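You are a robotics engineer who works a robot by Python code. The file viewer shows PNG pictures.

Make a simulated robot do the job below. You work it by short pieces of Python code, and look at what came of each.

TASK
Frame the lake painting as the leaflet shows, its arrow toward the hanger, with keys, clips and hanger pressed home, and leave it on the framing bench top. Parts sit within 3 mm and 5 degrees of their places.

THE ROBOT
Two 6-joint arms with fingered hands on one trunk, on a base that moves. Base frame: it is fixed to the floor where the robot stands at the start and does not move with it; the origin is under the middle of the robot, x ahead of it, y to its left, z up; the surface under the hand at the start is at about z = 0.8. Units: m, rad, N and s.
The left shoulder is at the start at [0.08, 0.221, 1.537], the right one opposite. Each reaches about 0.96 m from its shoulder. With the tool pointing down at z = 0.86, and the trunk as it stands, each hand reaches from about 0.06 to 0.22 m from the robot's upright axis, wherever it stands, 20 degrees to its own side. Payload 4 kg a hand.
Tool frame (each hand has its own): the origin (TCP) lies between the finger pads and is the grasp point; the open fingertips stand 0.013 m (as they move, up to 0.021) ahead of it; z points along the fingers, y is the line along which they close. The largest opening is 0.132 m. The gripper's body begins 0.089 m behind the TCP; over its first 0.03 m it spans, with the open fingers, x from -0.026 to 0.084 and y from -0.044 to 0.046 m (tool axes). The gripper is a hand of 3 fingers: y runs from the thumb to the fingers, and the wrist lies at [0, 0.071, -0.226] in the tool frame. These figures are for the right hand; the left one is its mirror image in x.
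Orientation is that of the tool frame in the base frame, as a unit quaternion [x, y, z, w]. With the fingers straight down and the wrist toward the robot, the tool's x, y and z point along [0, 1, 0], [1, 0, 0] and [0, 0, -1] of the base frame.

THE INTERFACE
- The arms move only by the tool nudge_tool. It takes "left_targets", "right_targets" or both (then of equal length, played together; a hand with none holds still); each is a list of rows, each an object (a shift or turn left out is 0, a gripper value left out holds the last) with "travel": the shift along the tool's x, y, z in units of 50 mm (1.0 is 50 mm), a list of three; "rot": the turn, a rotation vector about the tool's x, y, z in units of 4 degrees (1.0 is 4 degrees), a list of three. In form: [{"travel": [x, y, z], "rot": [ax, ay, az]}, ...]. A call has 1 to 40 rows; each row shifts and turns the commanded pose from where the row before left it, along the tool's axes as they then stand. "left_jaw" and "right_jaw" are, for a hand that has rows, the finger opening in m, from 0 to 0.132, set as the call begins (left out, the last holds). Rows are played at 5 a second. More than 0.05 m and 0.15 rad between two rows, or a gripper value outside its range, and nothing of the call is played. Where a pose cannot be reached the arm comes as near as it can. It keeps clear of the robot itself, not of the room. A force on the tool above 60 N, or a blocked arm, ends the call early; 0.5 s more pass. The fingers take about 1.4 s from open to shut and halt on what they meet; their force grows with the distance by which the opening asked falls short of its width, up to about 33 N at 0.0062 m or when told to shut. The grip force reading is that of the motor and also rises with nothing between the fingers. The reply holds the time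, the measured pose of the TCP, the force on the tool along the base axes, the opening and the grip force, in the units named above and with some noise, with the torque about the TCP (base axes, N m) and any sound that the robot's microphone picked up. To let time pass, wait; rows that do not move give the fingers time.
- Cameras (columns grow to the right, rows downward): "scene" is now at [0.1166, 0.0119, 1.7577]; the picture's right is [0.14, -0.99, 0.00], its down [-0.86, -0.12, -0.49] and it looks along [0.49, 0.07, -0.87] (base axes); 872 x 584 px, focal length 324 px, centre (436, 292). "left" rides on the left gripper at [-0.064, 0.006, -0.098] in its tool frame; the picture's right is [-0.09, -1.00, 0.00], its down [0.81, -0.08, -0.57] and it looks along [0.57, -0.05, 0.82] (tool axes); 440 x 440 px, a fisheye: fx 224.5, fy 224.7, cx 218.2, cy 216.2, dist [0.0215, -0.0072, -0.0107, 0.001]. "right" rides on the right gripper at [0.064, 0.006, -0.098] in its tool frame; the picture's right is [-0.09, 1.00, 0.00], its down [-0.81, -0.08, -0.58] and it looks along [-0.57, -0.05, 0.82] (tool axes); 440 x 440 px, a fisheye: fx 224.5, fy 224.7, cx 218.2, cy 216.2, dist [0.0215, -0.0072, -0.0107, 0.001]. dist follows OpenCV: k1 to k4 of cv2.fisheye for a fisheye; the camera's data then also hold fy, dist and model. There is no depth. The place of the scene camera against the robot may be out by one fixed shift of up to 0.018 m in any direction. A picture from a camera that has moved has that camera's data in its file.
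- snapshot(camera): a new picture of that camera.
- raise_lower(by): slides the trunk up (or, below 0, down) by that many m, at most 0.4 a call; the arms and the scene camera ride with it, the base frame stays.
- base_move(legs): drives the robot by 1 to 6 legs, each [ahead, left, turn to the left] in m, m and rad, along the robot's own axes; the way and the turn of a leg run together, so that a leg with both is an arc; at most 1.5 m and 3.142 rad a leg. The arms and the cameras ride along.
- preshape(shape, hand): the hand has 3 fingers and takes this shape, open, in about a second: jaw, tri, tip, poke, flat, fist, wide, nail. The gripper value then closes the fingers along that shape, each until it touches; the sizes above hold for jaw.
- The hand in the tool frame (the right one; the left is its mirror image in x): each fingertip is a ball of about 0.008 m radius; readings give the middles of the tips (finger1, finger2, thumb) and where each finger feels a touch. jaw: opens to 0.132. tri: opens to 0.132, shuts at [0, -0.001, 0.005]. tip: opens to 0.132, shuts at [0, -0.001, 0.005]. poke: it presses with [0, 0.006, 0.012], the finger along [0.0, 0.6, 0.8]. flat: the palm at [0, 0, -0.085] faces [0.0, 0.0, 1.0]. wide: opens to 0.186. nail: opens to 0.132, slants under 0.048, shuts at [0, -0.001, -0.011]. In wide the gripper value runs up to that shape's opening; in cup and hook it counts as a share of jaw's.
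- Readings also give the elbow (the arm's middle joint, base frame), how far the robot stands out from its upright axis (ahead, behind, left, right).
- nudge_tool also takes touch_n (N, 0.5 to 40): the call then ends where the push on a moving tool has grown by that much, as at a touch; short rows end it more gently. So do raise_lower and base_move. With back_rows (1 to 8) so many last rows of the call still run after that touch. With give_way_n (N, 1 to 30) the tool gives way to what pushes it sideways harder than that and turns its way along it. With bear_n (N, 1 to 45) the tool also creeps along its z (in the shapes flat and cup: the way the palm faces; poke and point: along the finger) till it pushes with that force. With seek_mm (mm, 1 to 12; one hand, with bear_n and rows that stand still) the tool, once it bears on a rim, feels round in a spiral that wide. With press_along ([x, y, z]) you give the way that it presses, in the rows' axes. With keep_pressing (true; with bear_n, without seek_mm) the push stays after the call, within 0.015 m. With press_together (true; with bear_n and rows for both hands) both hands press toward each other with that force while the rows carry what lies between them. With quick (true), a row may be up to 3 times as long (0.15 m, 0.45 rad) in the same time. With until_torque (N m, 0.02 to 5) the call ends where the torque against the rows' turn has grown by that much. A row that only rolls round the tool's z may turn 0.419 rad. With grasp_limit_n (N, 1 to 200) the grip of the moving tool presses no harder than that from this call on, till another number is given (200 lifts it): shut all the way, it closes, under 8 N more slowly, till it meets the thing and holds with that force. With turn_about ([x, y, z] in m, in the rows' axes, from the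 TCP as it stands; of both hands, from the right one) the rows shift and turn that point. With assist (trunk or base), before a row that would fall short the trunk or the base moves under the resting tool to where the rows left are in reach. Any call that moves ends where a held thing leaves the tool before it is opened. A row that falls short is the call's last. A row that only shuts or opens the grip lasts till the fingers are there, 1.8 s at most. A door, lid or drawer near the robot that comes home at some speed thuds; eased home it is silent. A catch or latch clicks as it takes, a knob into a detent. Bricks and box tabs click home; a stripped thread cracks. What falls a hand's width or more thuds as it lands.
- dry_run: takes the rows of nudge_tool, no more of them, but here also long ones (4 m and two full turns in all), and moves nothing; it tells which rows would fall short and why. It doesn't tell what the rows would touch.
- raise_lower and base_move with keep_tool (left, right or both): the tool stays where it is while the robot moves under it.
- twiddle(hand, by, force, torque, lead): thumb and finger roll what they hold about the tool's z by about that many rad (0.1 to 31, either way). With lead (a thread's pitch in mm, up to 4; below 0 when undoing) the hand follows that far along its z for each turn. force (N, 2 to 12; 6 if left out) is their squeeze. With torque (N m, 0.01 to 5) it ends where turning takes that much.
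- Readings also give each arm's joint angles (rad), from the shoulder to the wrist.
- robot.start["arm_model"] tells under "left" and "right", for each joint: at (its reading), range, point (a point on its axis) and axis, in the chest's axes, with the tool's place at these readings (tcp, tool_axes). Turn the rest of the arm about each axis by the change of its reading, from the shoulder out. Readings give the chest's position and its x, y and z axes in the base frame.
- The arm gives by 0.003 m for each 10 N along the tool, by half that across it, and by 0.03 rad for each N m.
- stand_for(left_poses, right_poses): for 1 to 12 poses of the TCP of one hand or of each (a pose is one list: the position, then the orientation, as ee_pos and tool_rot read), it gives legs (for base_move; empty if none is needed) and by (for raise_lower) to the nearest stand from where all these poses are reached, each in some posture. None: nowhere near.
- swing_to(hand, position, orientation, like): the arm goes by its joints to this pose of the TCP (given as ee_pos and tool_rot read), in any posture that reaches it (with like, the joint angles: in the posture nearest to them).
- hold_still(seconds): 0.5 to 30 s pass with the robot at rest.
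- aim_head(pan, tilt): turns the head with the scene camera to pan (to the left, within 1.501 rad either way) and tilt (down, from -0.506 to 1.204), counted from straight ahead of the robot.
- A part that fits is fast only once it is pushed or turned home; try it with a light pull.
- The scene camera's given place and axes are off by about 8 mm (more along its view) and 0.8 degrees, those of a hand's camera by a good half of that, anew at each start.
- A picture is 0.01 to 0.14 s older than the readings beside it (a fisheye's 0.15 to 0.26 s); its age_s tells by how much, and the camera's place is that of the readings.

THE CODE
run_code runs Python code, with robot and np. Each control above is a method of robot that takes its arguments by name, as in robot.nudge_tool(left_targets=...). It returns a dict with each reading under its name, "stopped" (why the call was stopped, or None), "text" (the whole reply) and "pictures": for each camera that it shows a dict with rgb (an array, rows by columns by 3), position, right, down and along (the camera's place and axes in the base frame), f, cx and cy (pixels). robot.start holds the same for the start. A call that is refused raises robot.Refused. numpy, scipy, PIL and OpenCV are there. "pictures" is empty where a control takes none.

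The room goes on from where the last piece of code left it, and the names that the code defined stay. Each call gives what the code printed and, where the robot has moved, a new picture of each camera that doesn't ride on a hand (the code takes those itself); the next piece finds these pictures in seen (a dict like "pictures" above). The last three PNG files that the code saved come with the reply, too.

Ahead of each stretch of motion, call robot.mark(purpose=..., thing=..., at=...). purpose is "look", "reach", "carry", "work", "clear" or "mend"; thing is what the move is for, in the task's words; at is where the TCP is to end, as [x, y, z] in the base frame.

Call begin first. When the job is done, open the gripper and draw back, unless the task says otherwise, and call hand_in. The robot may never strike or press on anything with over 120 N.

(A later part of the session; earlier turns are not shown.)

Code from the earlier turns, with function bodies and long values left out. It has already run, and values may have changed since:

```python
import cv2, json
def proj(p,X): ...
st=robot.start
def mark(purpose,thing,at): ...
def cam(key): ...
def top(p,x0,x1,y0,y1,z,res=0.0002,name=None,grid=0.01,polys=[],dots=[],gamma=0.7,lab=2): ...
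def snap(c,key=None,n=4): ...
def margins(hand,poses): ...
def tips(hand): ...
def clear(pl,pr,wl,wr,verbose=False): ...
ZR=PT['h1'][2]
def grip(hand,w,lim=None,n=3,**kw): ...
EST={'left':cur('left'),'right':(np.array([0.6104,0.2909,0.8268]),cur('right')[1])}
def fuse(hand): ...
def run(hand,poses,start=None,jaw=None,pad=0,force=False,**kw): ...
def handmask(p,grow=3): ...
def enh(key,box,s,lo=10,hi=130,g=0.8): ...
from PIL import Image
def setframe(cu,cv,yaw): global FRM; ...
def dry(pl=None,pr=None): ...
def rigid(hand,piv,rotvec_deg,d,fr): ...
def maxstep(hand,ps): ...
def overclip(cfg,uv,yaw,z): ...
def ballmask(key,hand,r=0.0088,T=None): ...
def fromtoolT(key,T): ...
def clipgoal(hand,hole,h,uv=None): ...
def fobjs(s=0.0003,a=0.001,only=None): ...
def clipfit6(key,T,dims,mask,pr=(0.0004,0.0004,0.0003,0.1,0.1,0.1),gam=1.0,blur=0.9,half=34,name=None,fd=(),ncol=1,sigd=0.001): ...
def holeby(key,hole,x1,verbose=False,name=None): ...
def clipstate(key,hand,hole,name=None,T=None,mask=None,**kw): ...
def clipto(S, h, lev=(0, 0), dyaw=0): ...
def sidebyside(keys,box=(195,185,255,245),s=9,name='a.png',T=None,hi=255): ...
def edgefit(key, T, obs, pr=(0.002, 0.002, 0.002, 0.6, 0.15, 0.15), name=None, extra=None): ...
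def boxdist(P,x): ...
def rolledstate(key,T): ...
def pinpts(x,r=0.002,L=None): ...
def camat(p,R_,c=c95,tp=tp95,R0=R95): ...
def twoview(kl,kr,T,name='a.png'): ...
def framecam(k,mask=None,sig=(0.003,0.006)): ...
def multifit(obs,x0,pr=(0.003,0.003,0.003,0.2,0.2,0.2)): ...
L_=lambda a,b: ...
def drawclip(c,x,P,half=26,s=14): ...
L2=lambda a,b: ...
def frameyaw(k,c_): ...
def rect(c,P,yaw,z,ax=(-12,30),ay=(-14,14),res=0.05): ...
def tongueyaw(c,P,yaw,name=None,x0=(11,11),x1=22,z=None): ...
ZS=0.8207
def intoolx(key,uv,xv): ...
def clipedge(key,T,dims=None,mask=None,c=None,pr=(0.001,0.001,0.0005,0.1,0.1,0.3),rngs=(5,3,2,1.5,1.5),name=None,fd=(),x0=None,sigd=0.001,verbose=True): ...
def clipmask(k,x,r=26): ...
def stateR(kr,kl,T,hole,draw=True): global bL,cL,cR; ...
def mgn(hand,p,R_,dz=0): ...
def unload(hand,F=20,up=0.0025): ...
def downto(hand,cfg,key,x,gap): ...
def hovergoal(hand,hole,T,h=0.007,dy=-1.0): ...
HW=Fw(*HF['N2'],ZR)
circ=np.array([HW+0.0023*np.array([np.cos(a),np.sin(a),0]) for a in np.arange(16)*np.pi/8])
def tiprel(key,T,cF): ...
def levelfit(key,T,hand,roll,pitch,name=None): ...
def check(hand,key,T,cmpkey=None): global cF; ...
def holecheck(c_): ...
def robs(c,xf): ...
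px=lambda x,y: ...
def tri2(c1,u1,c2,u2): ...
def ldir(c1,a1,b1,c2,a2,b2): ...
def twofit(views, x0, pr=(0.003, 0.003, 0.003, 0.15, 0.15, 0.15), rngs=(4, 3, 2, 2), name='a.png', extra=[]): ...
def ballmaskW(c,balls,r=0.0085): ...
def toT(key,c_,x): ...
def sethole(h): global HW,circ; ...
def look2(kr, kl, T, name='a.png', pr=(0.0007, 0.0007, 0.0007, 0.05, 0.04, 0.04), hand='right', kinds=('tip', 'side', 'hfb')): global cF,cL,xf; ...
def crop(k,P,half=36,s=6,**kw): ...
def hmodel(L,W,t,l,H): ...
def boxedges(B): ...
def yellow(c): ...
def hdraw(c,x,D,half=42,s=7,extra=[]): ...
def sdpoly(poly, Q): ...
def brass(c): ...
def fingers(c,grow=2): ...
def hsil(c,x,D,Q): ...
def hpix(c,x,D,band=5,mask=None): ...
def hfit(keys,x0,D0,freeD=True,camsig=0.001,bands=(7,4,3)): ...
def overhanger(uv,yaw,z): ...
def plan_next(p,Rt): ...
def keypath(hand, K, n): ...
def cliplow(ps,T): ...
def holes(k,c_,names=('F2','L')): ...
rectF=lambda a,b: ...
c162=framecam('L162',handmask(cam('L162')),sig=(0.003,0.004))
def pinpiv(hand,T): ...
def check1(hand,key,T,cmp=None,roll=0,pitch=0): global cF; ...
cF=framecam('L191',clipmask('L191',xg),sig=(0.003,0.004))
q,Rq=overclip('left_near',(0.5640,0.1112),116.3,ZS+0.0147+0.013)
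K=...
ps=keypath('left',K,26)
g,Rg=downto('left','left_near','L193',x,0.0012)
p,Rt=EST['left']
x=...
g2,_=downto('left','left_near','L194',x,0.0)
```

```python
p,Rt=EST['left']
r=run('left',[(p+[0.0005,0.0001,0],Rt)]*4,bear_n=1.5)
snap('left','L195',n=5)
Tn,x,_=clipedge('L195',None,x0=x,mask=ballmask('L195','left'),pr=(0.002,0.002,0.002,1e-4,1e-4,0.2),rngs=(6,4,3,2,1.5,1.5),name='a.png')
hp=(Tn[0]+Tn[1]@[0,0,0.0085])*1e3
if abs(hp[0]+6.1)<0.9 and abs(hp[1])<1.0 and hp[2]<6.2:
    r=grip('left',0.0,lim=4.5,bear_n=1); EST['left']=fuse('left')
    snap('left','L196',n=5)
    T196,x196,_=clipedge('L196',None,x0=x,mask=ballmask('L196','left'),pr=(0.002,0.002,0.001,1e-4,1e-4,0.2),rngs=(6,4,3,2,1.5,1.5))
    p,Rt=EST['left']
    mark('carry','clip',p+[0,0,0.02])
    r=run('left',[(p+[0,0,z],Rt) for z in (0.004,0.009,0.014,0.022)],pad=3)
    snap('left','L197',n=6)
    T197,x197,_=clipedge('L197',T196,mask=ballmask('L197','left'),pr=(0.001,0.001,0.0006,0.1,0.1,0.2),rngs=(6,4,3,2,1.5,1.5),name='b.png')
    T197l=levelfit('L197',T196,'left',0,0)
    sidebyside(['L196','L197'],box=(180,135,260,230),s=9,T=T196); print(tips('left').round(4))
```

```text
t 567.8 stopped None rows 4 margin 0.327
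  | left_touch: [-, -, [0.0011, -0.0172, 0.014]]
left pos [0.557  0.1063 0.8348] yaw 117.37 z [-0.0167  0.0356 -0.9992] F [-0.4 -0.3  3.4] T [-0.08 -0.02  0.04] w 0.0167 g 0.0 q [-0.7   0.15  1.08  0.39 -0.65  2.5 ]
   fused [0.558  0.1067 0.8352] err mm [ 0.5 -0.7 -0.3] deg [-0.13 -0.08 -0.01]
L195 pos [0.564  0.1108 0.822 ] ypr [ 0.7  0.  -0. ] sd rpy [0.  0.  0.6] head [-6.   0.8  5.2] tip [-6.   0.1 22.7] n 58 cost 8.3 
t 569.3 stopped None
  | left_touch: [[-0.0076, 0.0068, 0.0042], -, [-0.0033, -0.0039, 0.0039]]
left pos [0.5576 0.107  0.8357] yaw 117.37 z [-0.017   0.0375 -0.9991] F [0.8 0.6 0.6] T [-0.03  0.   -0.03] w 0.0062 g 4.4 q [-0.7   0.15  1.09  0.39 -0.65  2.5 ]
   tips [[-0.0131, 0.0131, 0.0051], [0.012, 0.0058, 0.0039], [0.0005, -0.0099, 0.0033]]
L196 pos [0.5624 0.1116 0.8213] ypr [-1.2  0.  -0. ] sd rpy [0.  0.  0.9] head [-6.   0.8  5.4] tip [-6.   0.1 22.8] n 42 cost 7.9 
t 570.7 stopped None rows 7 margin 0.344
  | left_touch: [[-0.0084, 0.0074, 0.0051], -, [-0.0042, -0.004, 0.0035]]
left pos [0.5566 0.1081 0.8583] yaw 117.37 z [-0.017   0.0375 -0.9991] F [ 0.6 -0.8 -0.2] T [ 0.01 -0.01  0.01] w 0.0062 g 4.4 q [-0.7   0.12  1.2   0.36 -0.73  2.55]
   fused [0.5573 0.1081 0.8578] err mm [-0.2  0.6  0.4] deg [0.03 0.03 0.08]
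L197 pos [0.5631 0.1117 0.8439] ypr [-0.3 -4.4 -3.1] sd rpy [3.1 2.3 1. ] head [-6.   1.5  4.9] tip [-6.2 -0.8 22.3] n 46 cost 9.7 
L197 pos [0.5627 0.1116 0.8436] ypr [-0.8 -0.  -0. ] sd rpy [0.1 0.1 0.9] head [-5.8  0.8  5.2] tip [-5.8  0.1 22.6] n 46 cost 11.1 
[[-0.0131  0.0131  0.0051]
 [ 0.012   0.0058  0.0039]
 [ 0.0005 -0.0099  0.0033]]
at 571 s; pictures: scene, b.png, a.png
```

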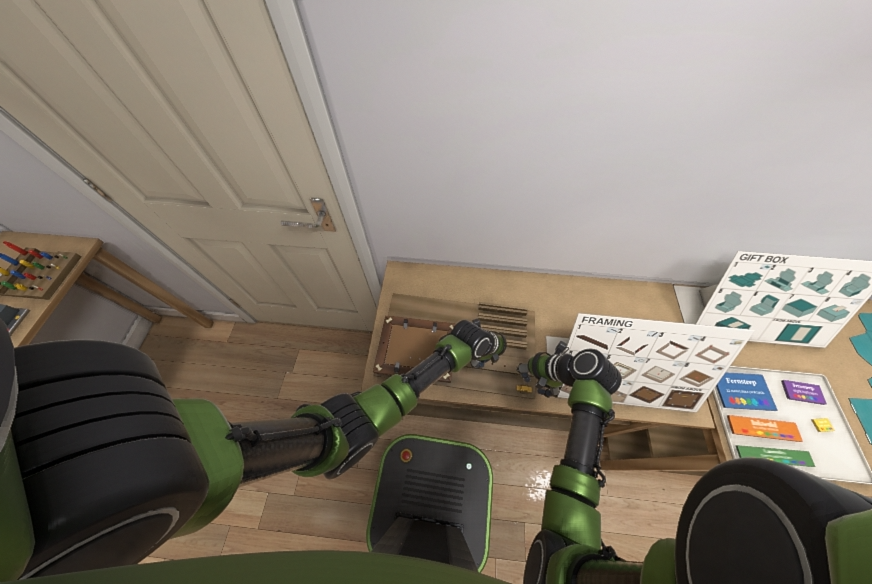

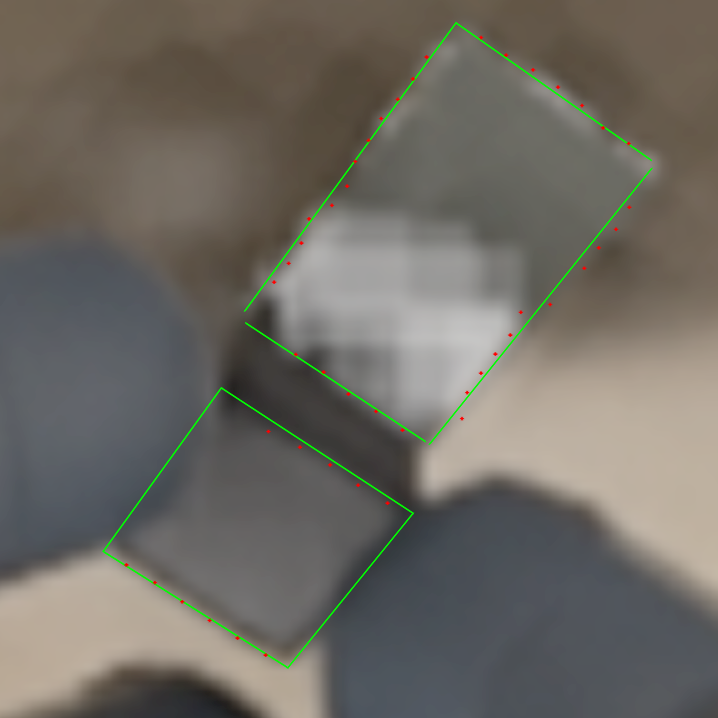

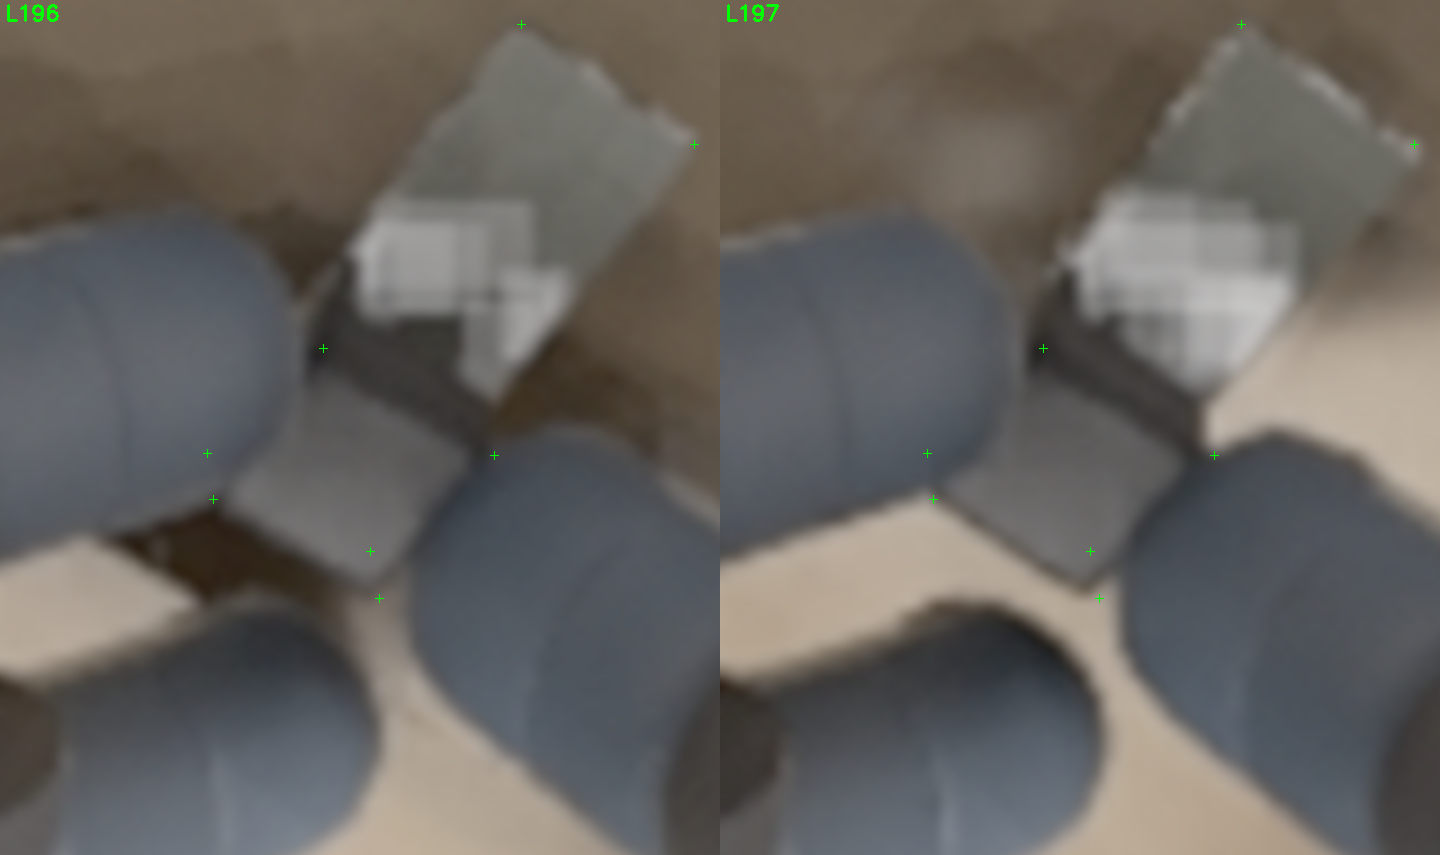

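```python
sethole('L'); TL=T197l
g,Rg,yaw=hovergoal('left','L',TL,h=0.006,dy=2.0); print(g,yaw,mgn('left',g,Rg))
p,Rt=EST['left']
K=[[0,*p,117.4,0],[0.15,0.559,0.145,0.866,106,0],[0.5,0.565,0.29,0.867,72,0],[0.8,0.572,0.398,0.862,42,0],[1,*g,yaw,0]]
ps=keypath('left',K,15); print(margins('left',ps),maxstep('left',ps)); print(cliplow(ps,TL).round(3)); o=clear(ps,[EST['right']]*len(ps),0.004,0.026)
assert margins('left',ps)[0]>0.07 and maxstep('left',ps)[0]<0.15
mark('carry','clip',g)
r=run('left',ps,pad=4)
xf,e,Tf=check1('left','L198',TL,'L197'); print(frameyaw('L198',cF))
Tl=levelfit('L198',Tf,'left',0,0); tiprel('L198',Tl,cF)
Image.fromarray(cv2.resize(cam('L198')['rgb'],None,fx=2,fy=2,interpolation=cv2.INTER_CUBIC)).save('c.png')
```

```text
[0.5731 0.4239 0.8525] 31.525927816626165 0.12
(0.125, 0.17) (0.127, np.float64(0.03))
[0.84  0.843 0.844 0.844 0.844 0.844 0.844 0.844 0.844 0.843 0.841 0.839 0.837 0.834 0.83 ]
clear: arms 0.052 sheetsL 0.006 sheetsR 0.088 leaflet 0.049 lowL 0.839 lowR 0.910
t 574.8 stopped None rows 19 margin 0.125
  | left_touch: [[-0.0095, 0.0073, 0.0065], -, [-0.0042, -0.0031, 0.0037]]
left pos [0.571  0.4245 0.8516] yaw 31.96 z [ 0.0302  0.014  -0.9994] F [0.1 0.3 0.9] T [-0.04  0.   -0.02] w 0.0057 g 4.8 q [ 0.09  0.14  1.15  0.3  -1.88  0.48]
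   fused [0.5718 0.4244 0.8515] err mm [-1.3  0.5 -1. ] deg [-0.22 -0.03  0.52]
cam d [-2.6  3.9 -1.3] tcp rel [-6.9  8.5 26.1]
origin [-3.1  4.1 12.5] tip [-3.1  4.   3.5] [-86.1  -0.3  -0.4]
L198 pos [0.5764 0.4201 0.8374] ypr [-87.   -3.1   0. ] sd rpy [2.4 1.7 0.8] head [-5.7  1.2  5.5] tip [-5.2 -0.3 23. ] n 49 cost 2.9 
origin [-3.2  4.3 12.2] tip [-3.7  4.3  3.2] [-86.8  -3.1  -0.1]
(array([0.5812, 0.3102]), np.float64(1.02))
L198 pos [0.5765 0.4201 0.8374] ypr [-87.3  -0.    0. ] sd rpy [0.1 0.1 0.7] head [-5.5  0.8  5.5] tip [-5.5  0.3 23. ] n 48 cost 3.8 
origin [-3.1  4.3 12.2] tip [-3.1  4.3  3.2] [-87.2   0.   -0.1]
at 575 s; pictures: scene, b.png, a.png, c.png
```

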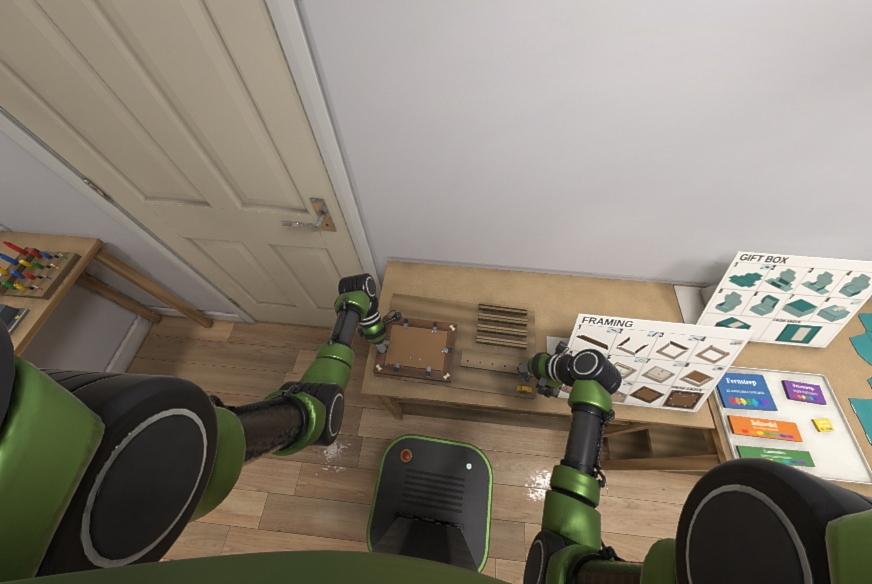

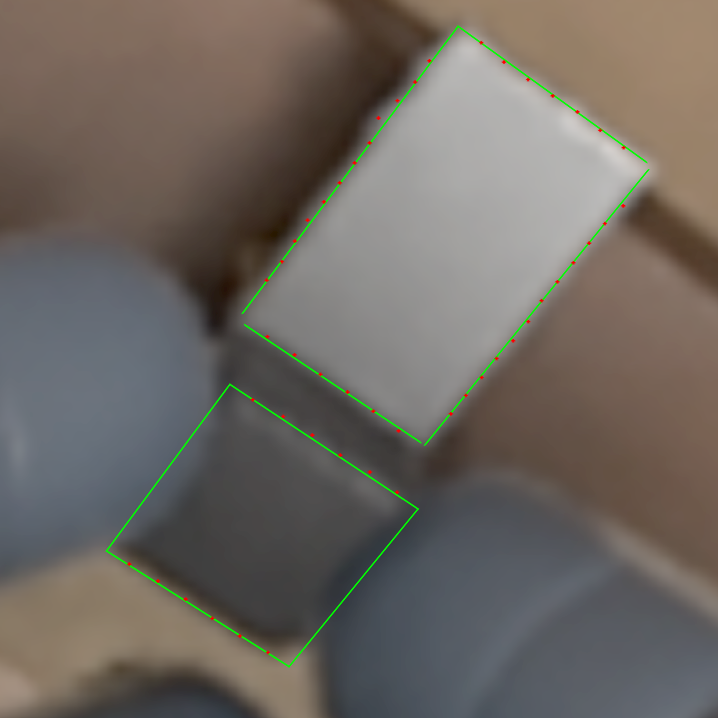

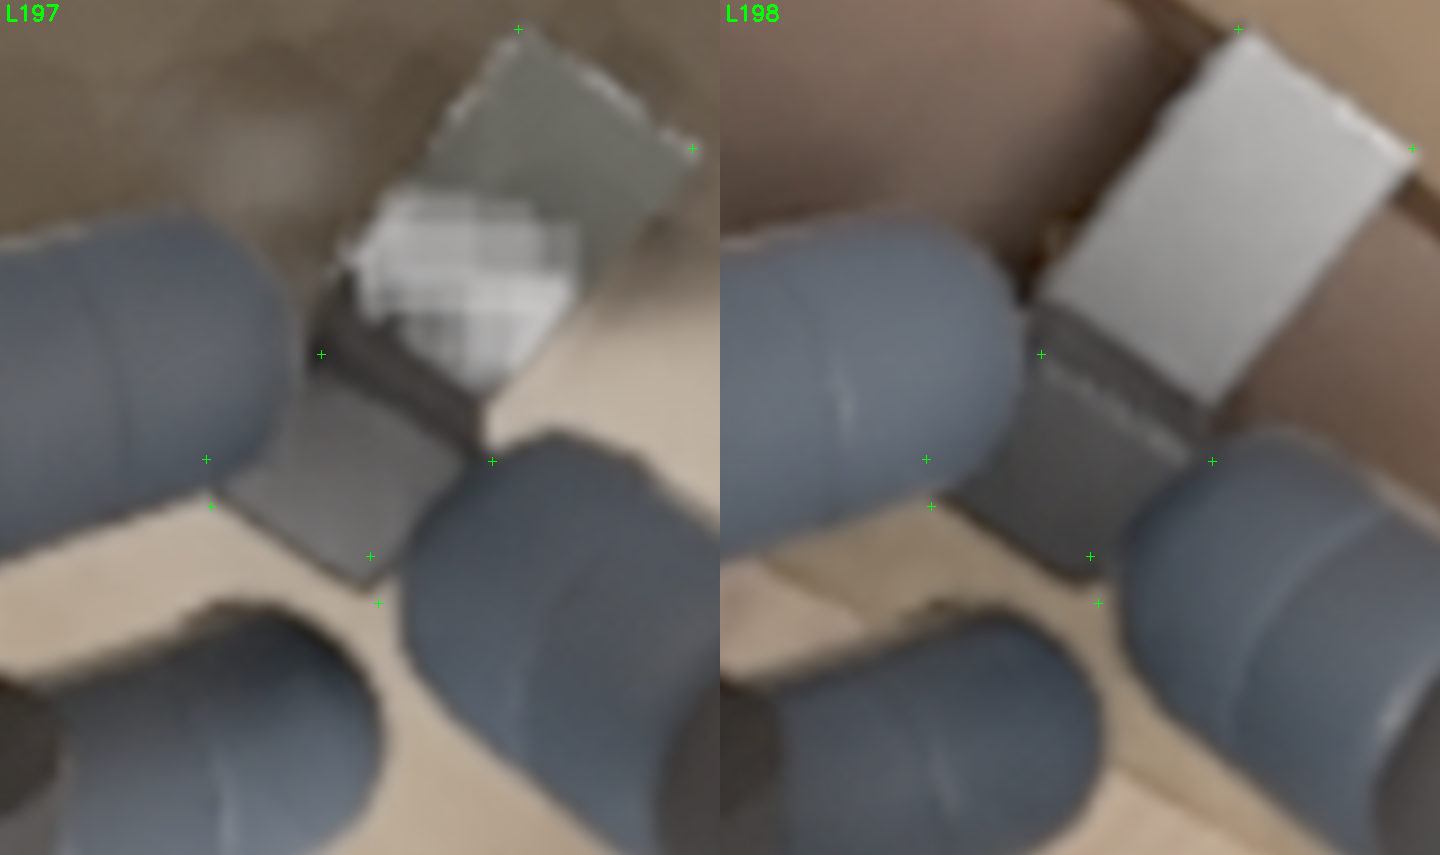

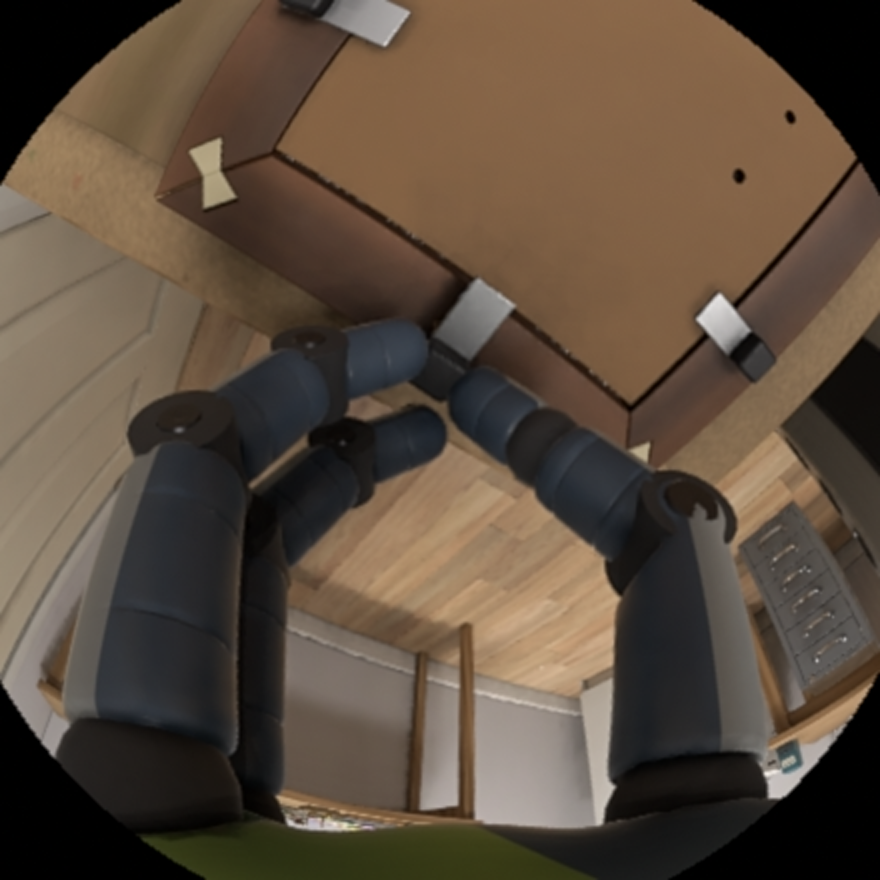

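```python
uv=proj(cF,HW); box=(uv[0]-14,uv[1]-14,uv[0]+14,uv[1]+14)
a=np.ascontiguousarray(enh('L198',box,28,10,90,0.8)); b=a.copy()
c27=np.array([HW+0.0027*np.array([np.cos(t),np.sin(t),0]) for t in np.linspace(0,6.28,30)])
cv2.polylines(b,[np.round((proj(cF,c27)-box[:2])*28).astype(np.int32)],True,(0,255,0),1,cv2.LINE_AA)
Image.fromarray(np.hstack([a,b])).save('a.png')
c172=framecam('L172',handmask(cam('L172')),sig=(0.003,0.004)); c163=framecam('L163',handmask(cam('L163')),sig=(0.003,0.004))
ims=[top(c_,0.47,0.68,0.375,0.445,ZR,res=0.00018,polys=[circ,rectF(0.09375,0.11875),rectF(0.0663,0.0913)],grid=0) for c_ in (c172,c162,cF)]
Image.fromarray(np.hstack(ims)).save('b.png')
```

```text
at 575 s; pictures: a.png, b.png
```

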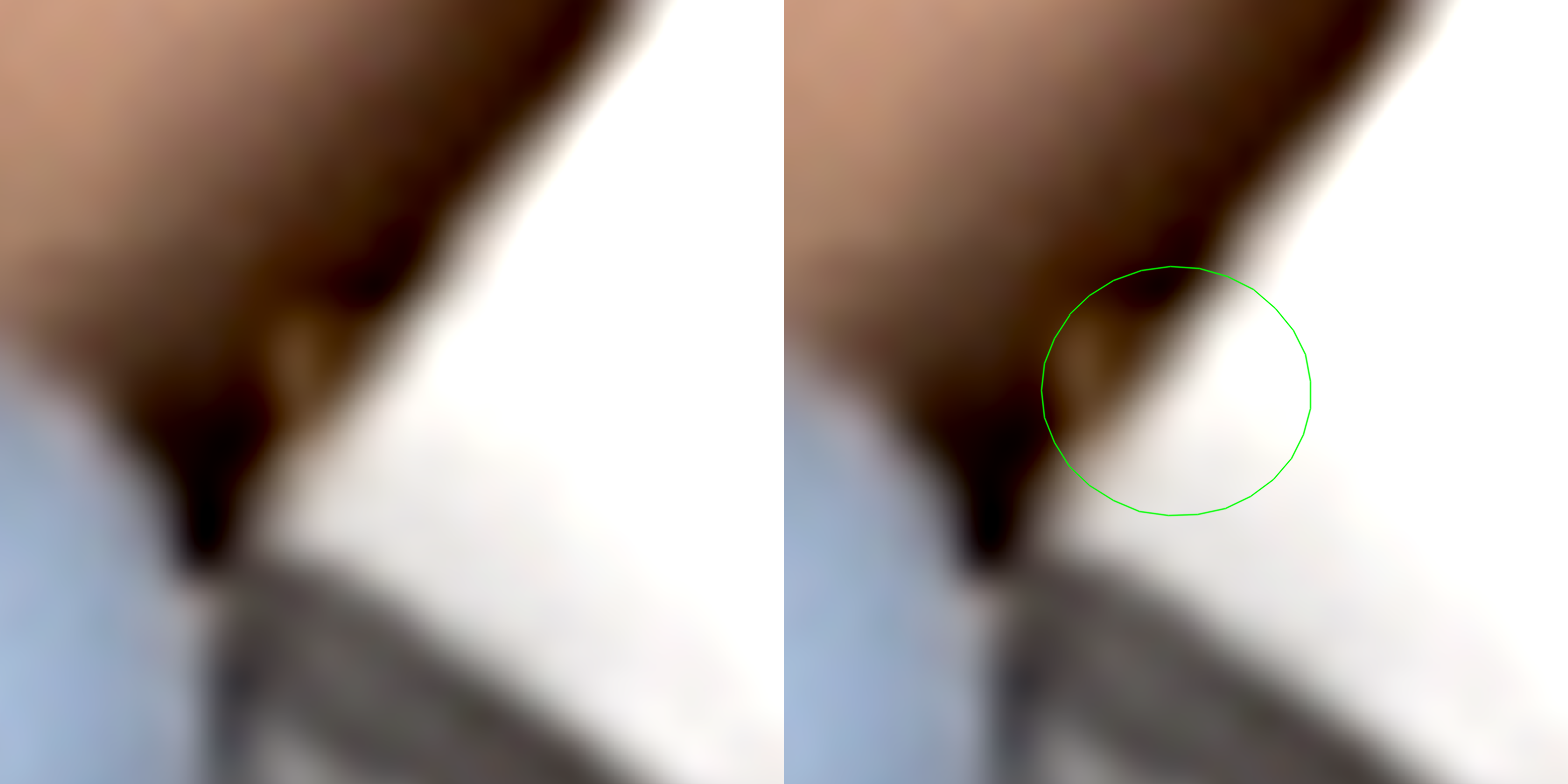

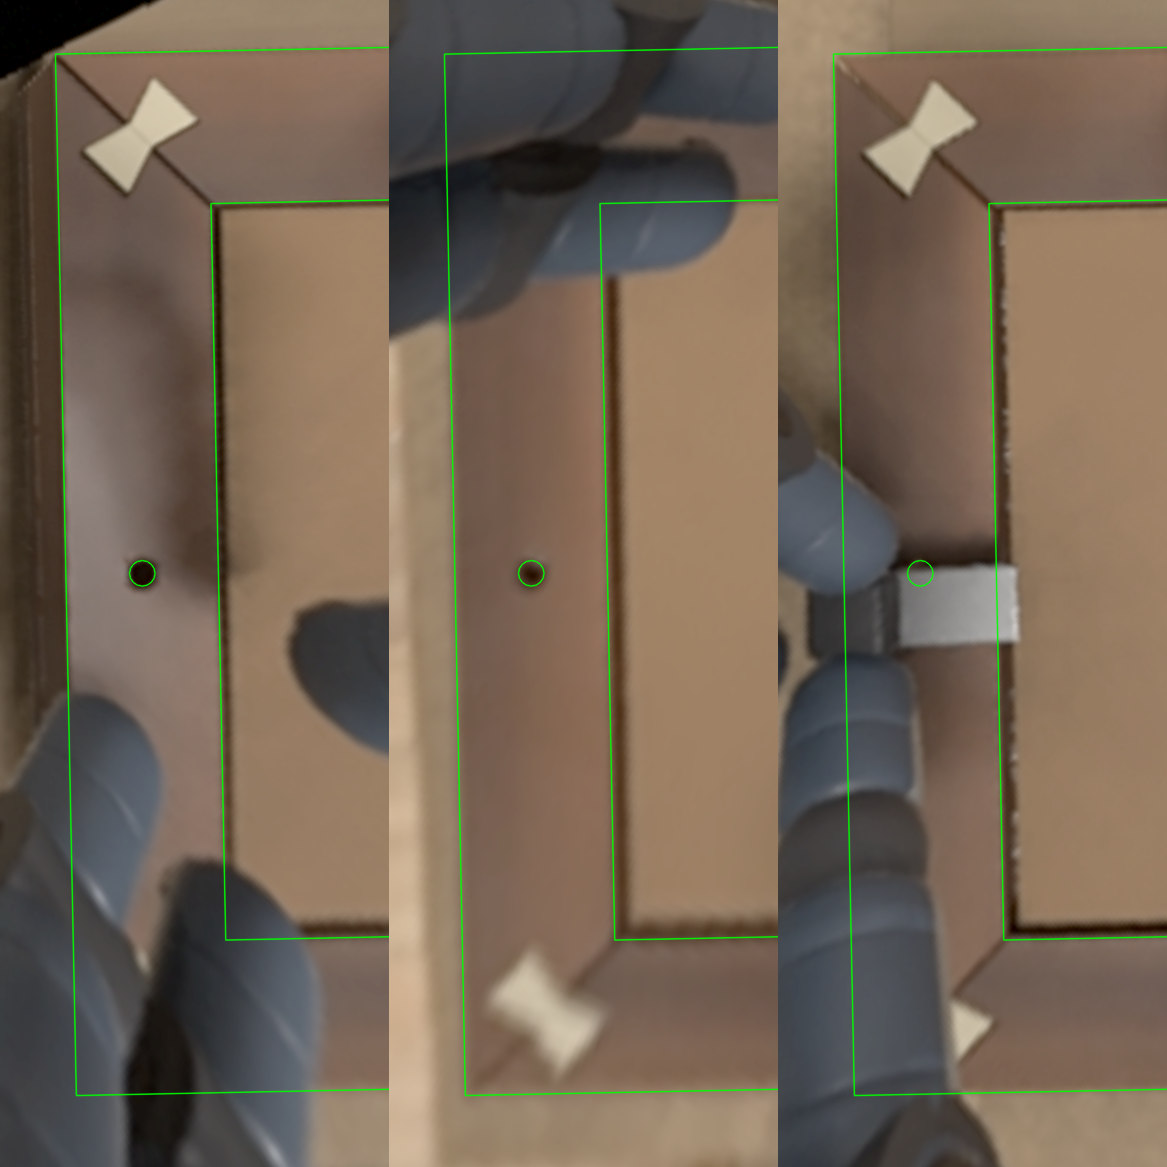

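```python
TL=levelfit('L198',Tf,'left',-2.2,-0.2); tiprel('L198',TL,cF)
ps=rigid('left',pinpiv('left',TL),[0,0,-1.5],[0.0030,-0.0035,-0.002],[(0.5,0.2),(0.9,0.6),(1.0,1.0)])
mark('carry','clip',ps[-1][0])
r=run('left',ps,pad=4)
xf,e,Tf=check1('left','L199',TL,'L198')
```

```text
L198 pos [0.5764 0.4201 0.8374] ypr [-87.   -2.2  -0.2] sd rpy [0.1 0.1 0.7] head [-5.6  1.1  5.6] tip [-5.3 -0.1 23. ] n 49 cost 2.7 
origin [-3.2  4.3 12.2] tip [-3.5  4.2  3.2] [-86.9  -2.2  -0.3]
t 577.1 stopped None rows 7 margin 0.135
  | left_touch: [[-0.0089, 0.0071, 0.006], -, [-0.0036, -0.0037, 0.0043]]
left pos [0.5749 0.4203 0.849 ] yaw 30.43 z [ 0.0287  0.0147 -0.9995] F [ 0.1 -0.   0.7] T [-0.02  0.02  0.02] w 0.0057 g 4.2 q [ 0.08  0.15  1.13  0.29 -1.88  0.46]
   fused [0.5752 0.4203 0.8494] err mm [-0.1 -0.5 -0.4] deg [ 0.04  0.07 -0.14]
cam d [-2.3  4.2 -2.1] tcp rel [-3.8  4.9 23.9]
origin [-0.2  0.7  9.9] tip [-0.5  0.6  0.9] [-88.6  -2.2  -0.2]
L199 pos [0.5791 0.416  0.8356] ypr [-90.   -2.9   0.2] sd rpy [2.5 1.6 0.8] head [-5.7  1.1  5.7] tip [-5.2 -0.2 23.2] n 48 cost 1.8 
origin [-0.2  0.7  9.7] tip [-0.7  0.7  0.7] [-89.8  -2.9   0.3]
at 577 s; pictures: scene, b.png, a.png
```

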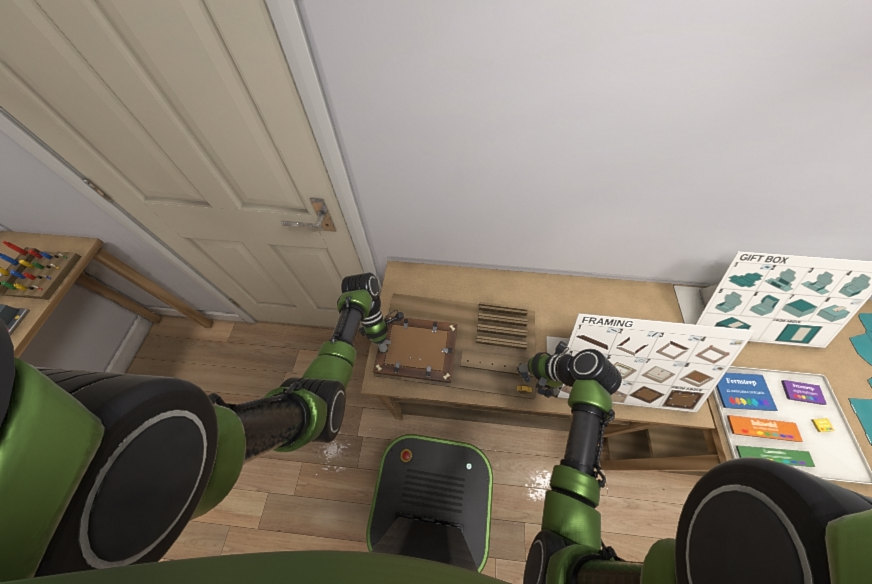

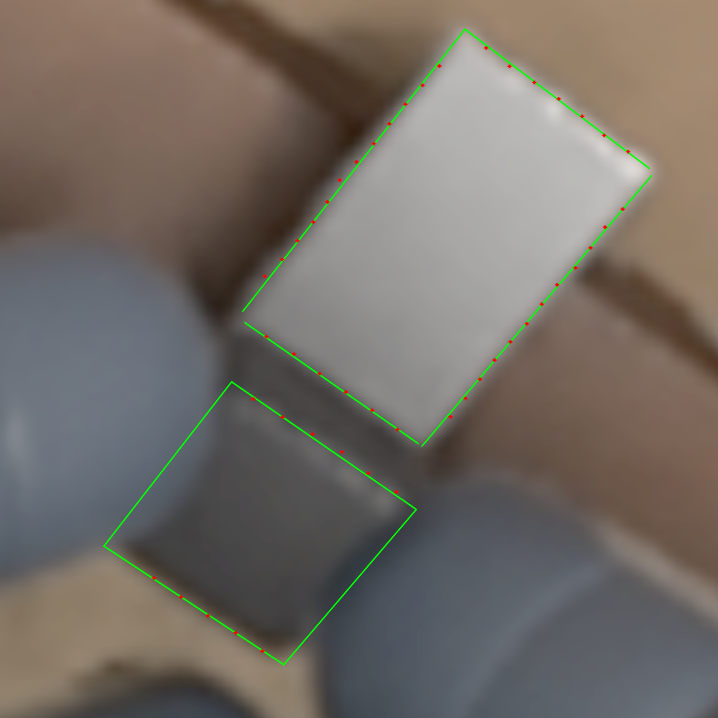

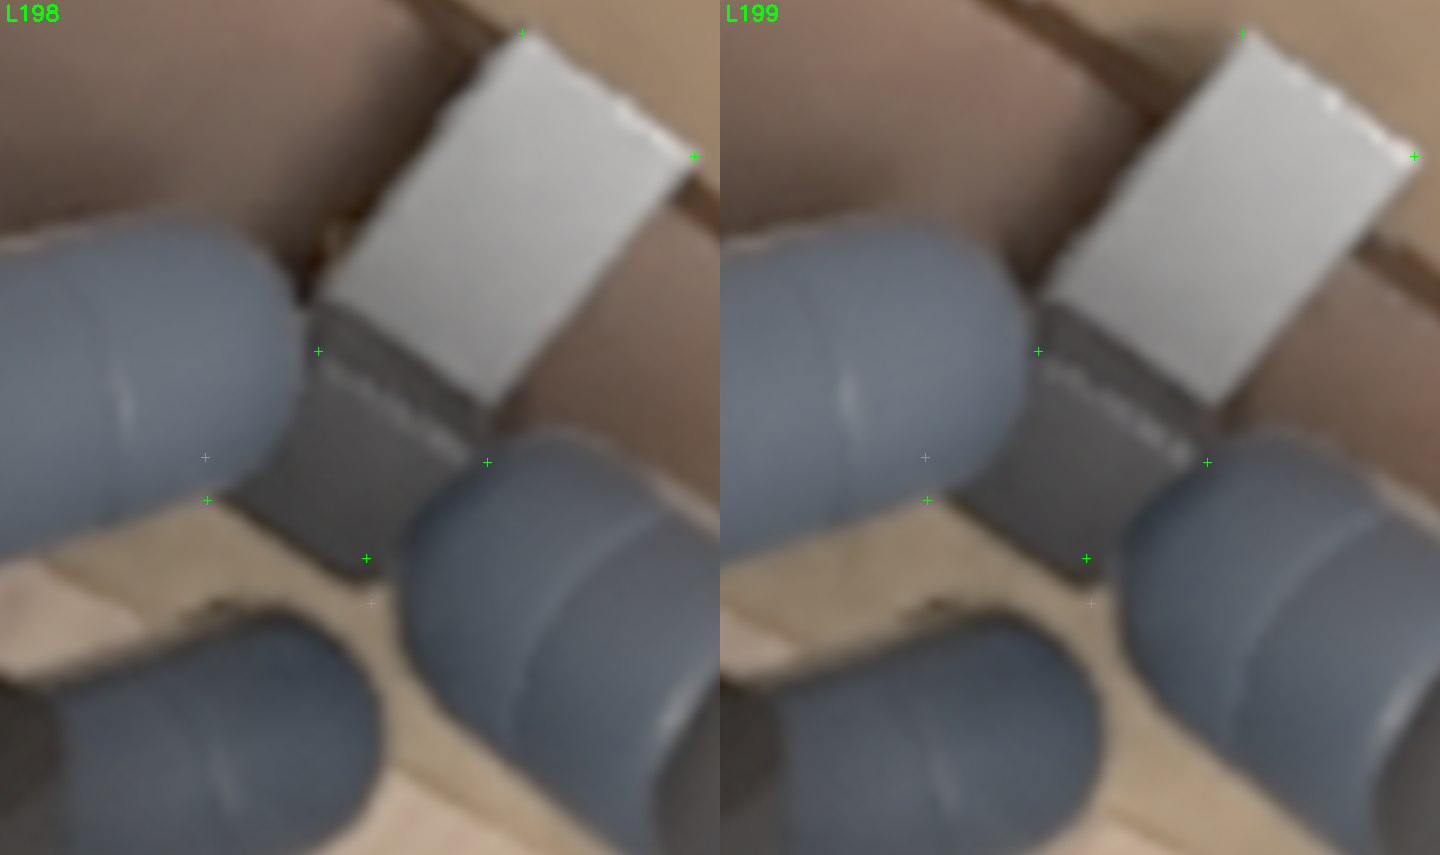

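```python
p,Rt=EST['left']; d=np.array([0.0002,0.0001,0])
g=p+d+[0,0,-0.0035]
mark('carry','clip',g)
r=run('left',[(p+d+[0,0,-z],Rt) for z in (0.0004,0.0011,0.0019,0.0027,0.0035)],pad=3,touch_n=3)
xf,e,Tf=check1('left','L200',TL,'L199'); print(tips('left').round(4))
```

```text
t 578.8 stopped None rows 8 margin 0.14
  | left_touch: [[-0.0089, 0.007, 0.0055], -, [-0.0044, -0.0035, 0.004]]
left pos [0.5732 0.4203 0.8469] yaw 30.43 z [ 0.0287  0.0147 -0.9995] F [-0.1  0.8  0.1] T [ 0.    0.01 -0.02] w 0.0057 g 4.3 q [ 0.08  0.16  1.11  0.29 -1.87  0.46]
   fused [0.574  0.4199 0.847 ] err mm [-1.5 -1.   0.7] deg [-0.02 -0.03  0.02]
cam d [-2.1  4.1 -2. ] tcp rel [-4.2  4.2 21.3]
origin [-0.5 -0.1  7.3] tip [-0.9 -0.1 -1.7] [-88.6  -2.1  -0.2]
L200 pos [0.5784 0.4154 0.8331] ypr [-89.5  -2.6   0.5] sd rpy [2.4 1.7 0.8] head [-5.7  1.1  5.5] tip [-5.1 -0.1 23. ] n 49 cost 2.5 
origin [-0.6  0.   7.3] tip [-1.   0.1 -1.7] [-89.4  -2.5   0.5]
[[-0.0125  0.0121  0.0054]
 [ 0.012   0.0058  0.0039]
 [ 0.0005 -0.0099  0.0033]]
at 579 s; pictures: scene, b.png, a.png
```

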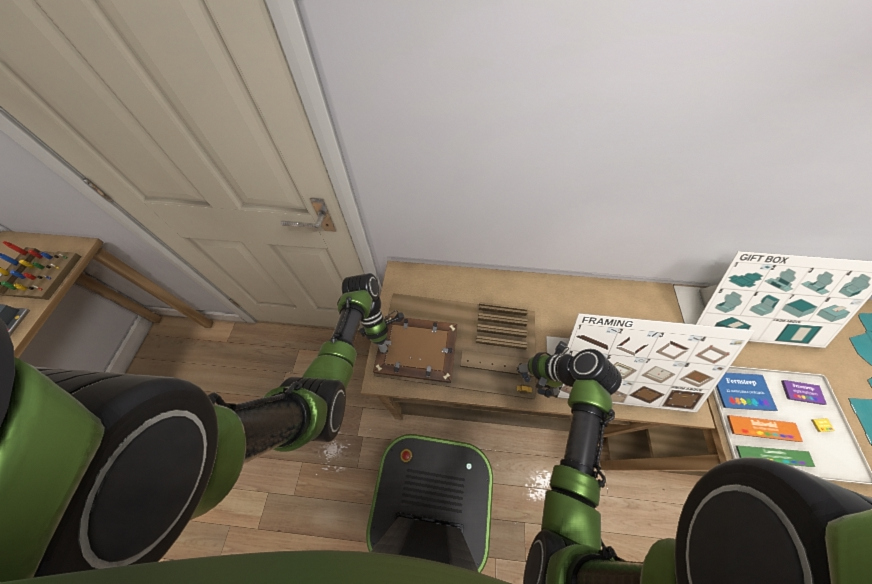

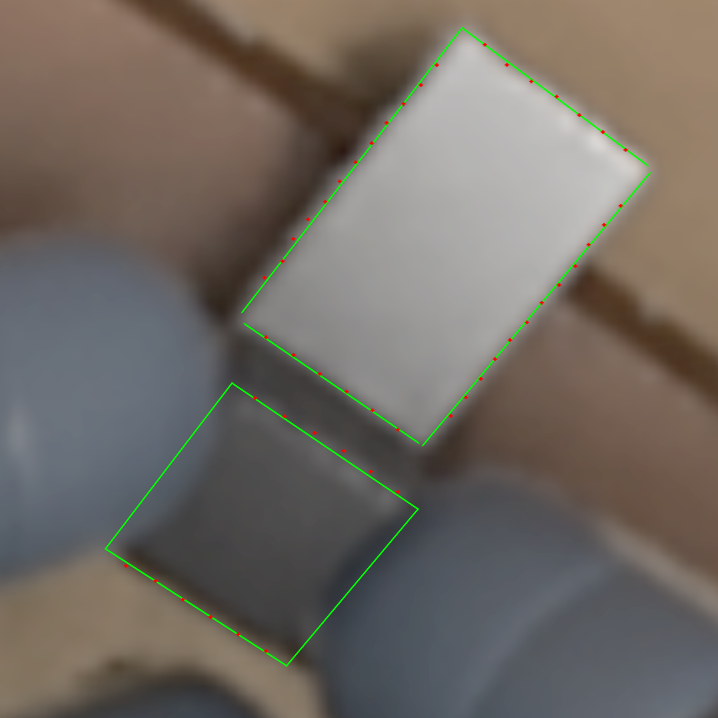

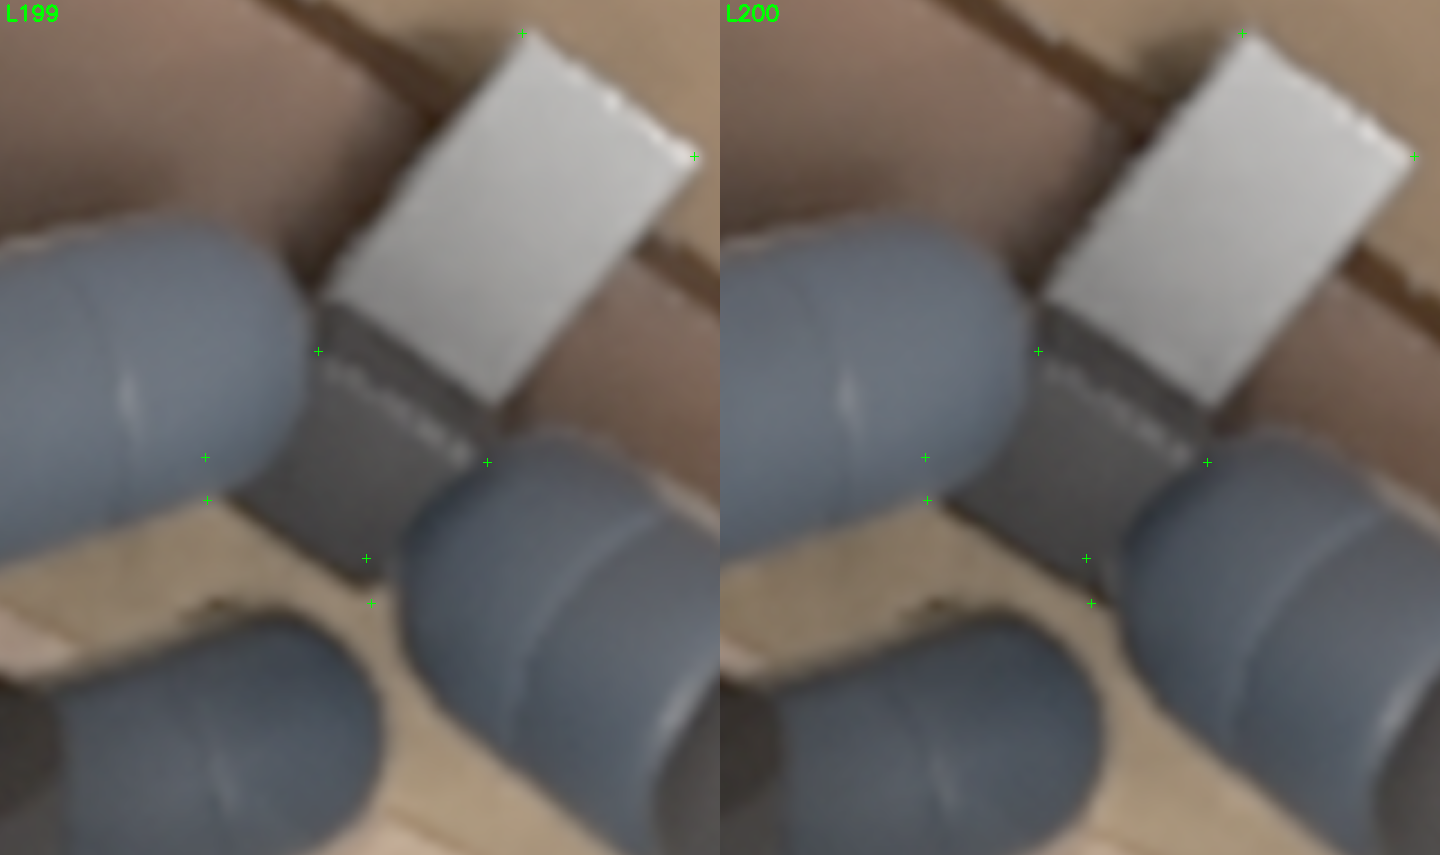

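```python
p,Rt=EST['left']; d=np.array([0.0005,0.0005,0])
g=p+d+[0,0,-0.0051]
mark('carry','clip',g)
r=run('left',[(p+d*min(1,z/0.0015)+[0,0,-z],Rt) for z in (0.0007,0.0016,0.0027,0.0039,0.0051)],pad=2,touch_n=3)
if not r['stopped'] and st['left_wrist_force'][2]<1.8:
    r=run('left',[EST['left']],pad=3,grasp_limit_n=10)
xf,e,Tf=check1('left','L201',TL,'L200'); print(tips('left').round(4))
tongueyaw(cF,HW,FRM[2]-90,z=ZR+0.0022,name='c.png')
```

```text
t 580.4 stopped None rows 7 margin 0.154
  | left_touch: [[-0.0087, 0.0063, 0.0067], -, [-0.0031, -0.0044, 0.0047]]
left pos [0.5759 0.4204 0.8408] yaw 30.43 z [ 0.0287  0.0147 -0.9995] F [-0.5 -0.   0.4] T [ 0.03 -0.    0.01] w 0.0044 g 4.7 q [ 0.08  0.17  1.08  0.29 -1.85  0.45]
   fused [0.5761 0.4204 0.8409] err mm [ 0.1 -1.  -0.2] deg [ 0.01  0.04 -0.02]
t 581.3 stopped None rows 4 margin 0.17
  | left_touch: [[-0.0088, 0.0072, 0.0067], -, [-0.0029, -0.0038, 0.0047]]
left pos [0.5759 0.4204 0.8409] yaw 30.43 z [ 0.0304  0.0136 -0.9994] F [-1.  -0.3  0.7] T [ 0.02 -0.02  0.03] w 0.0039 g 9.5 q [ 0.08  0.17  1.08  0.29 -1.85  0.45]
   fused [0.576  0.4204 0.841 ] err mm [ 0.  -0.9 -0.1] deg [-0.03 -0.05  0.  ]
cam d [-1.5  4.  -1.1] tcp rel [-2.6  5.  16.3]
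origin [1.  0.7 2.3] tip [ 0.6  0.7 -6.7] [-88.6  -2.3  -0.2]
L201 pos [0.5791 0.4161 0.8263] ypr [-90.   -2.5   0.7] sd rpy [2.6 1.7 0.8] head [-5.6  0.5  6.4] tip [-5.  -0.6 23.9] n 44 cost 3.0 
origin [0.5 0.7 1.4] tip [ 0.1  0.8 -7.6] [-89.9  -2.6   0.7]
[[-0.0116  0.0108  0.0047]
 [ 0.0116  0.002   0.0026]
 [-0.0004 -0.0096  0.0033]]
edge angles -1.1 -0.6 | width 11.7 | mid at 20 mm 0.54 -> 1.5 deg
at 581 s; pictures: scene, b.png, a.png, c.png
```

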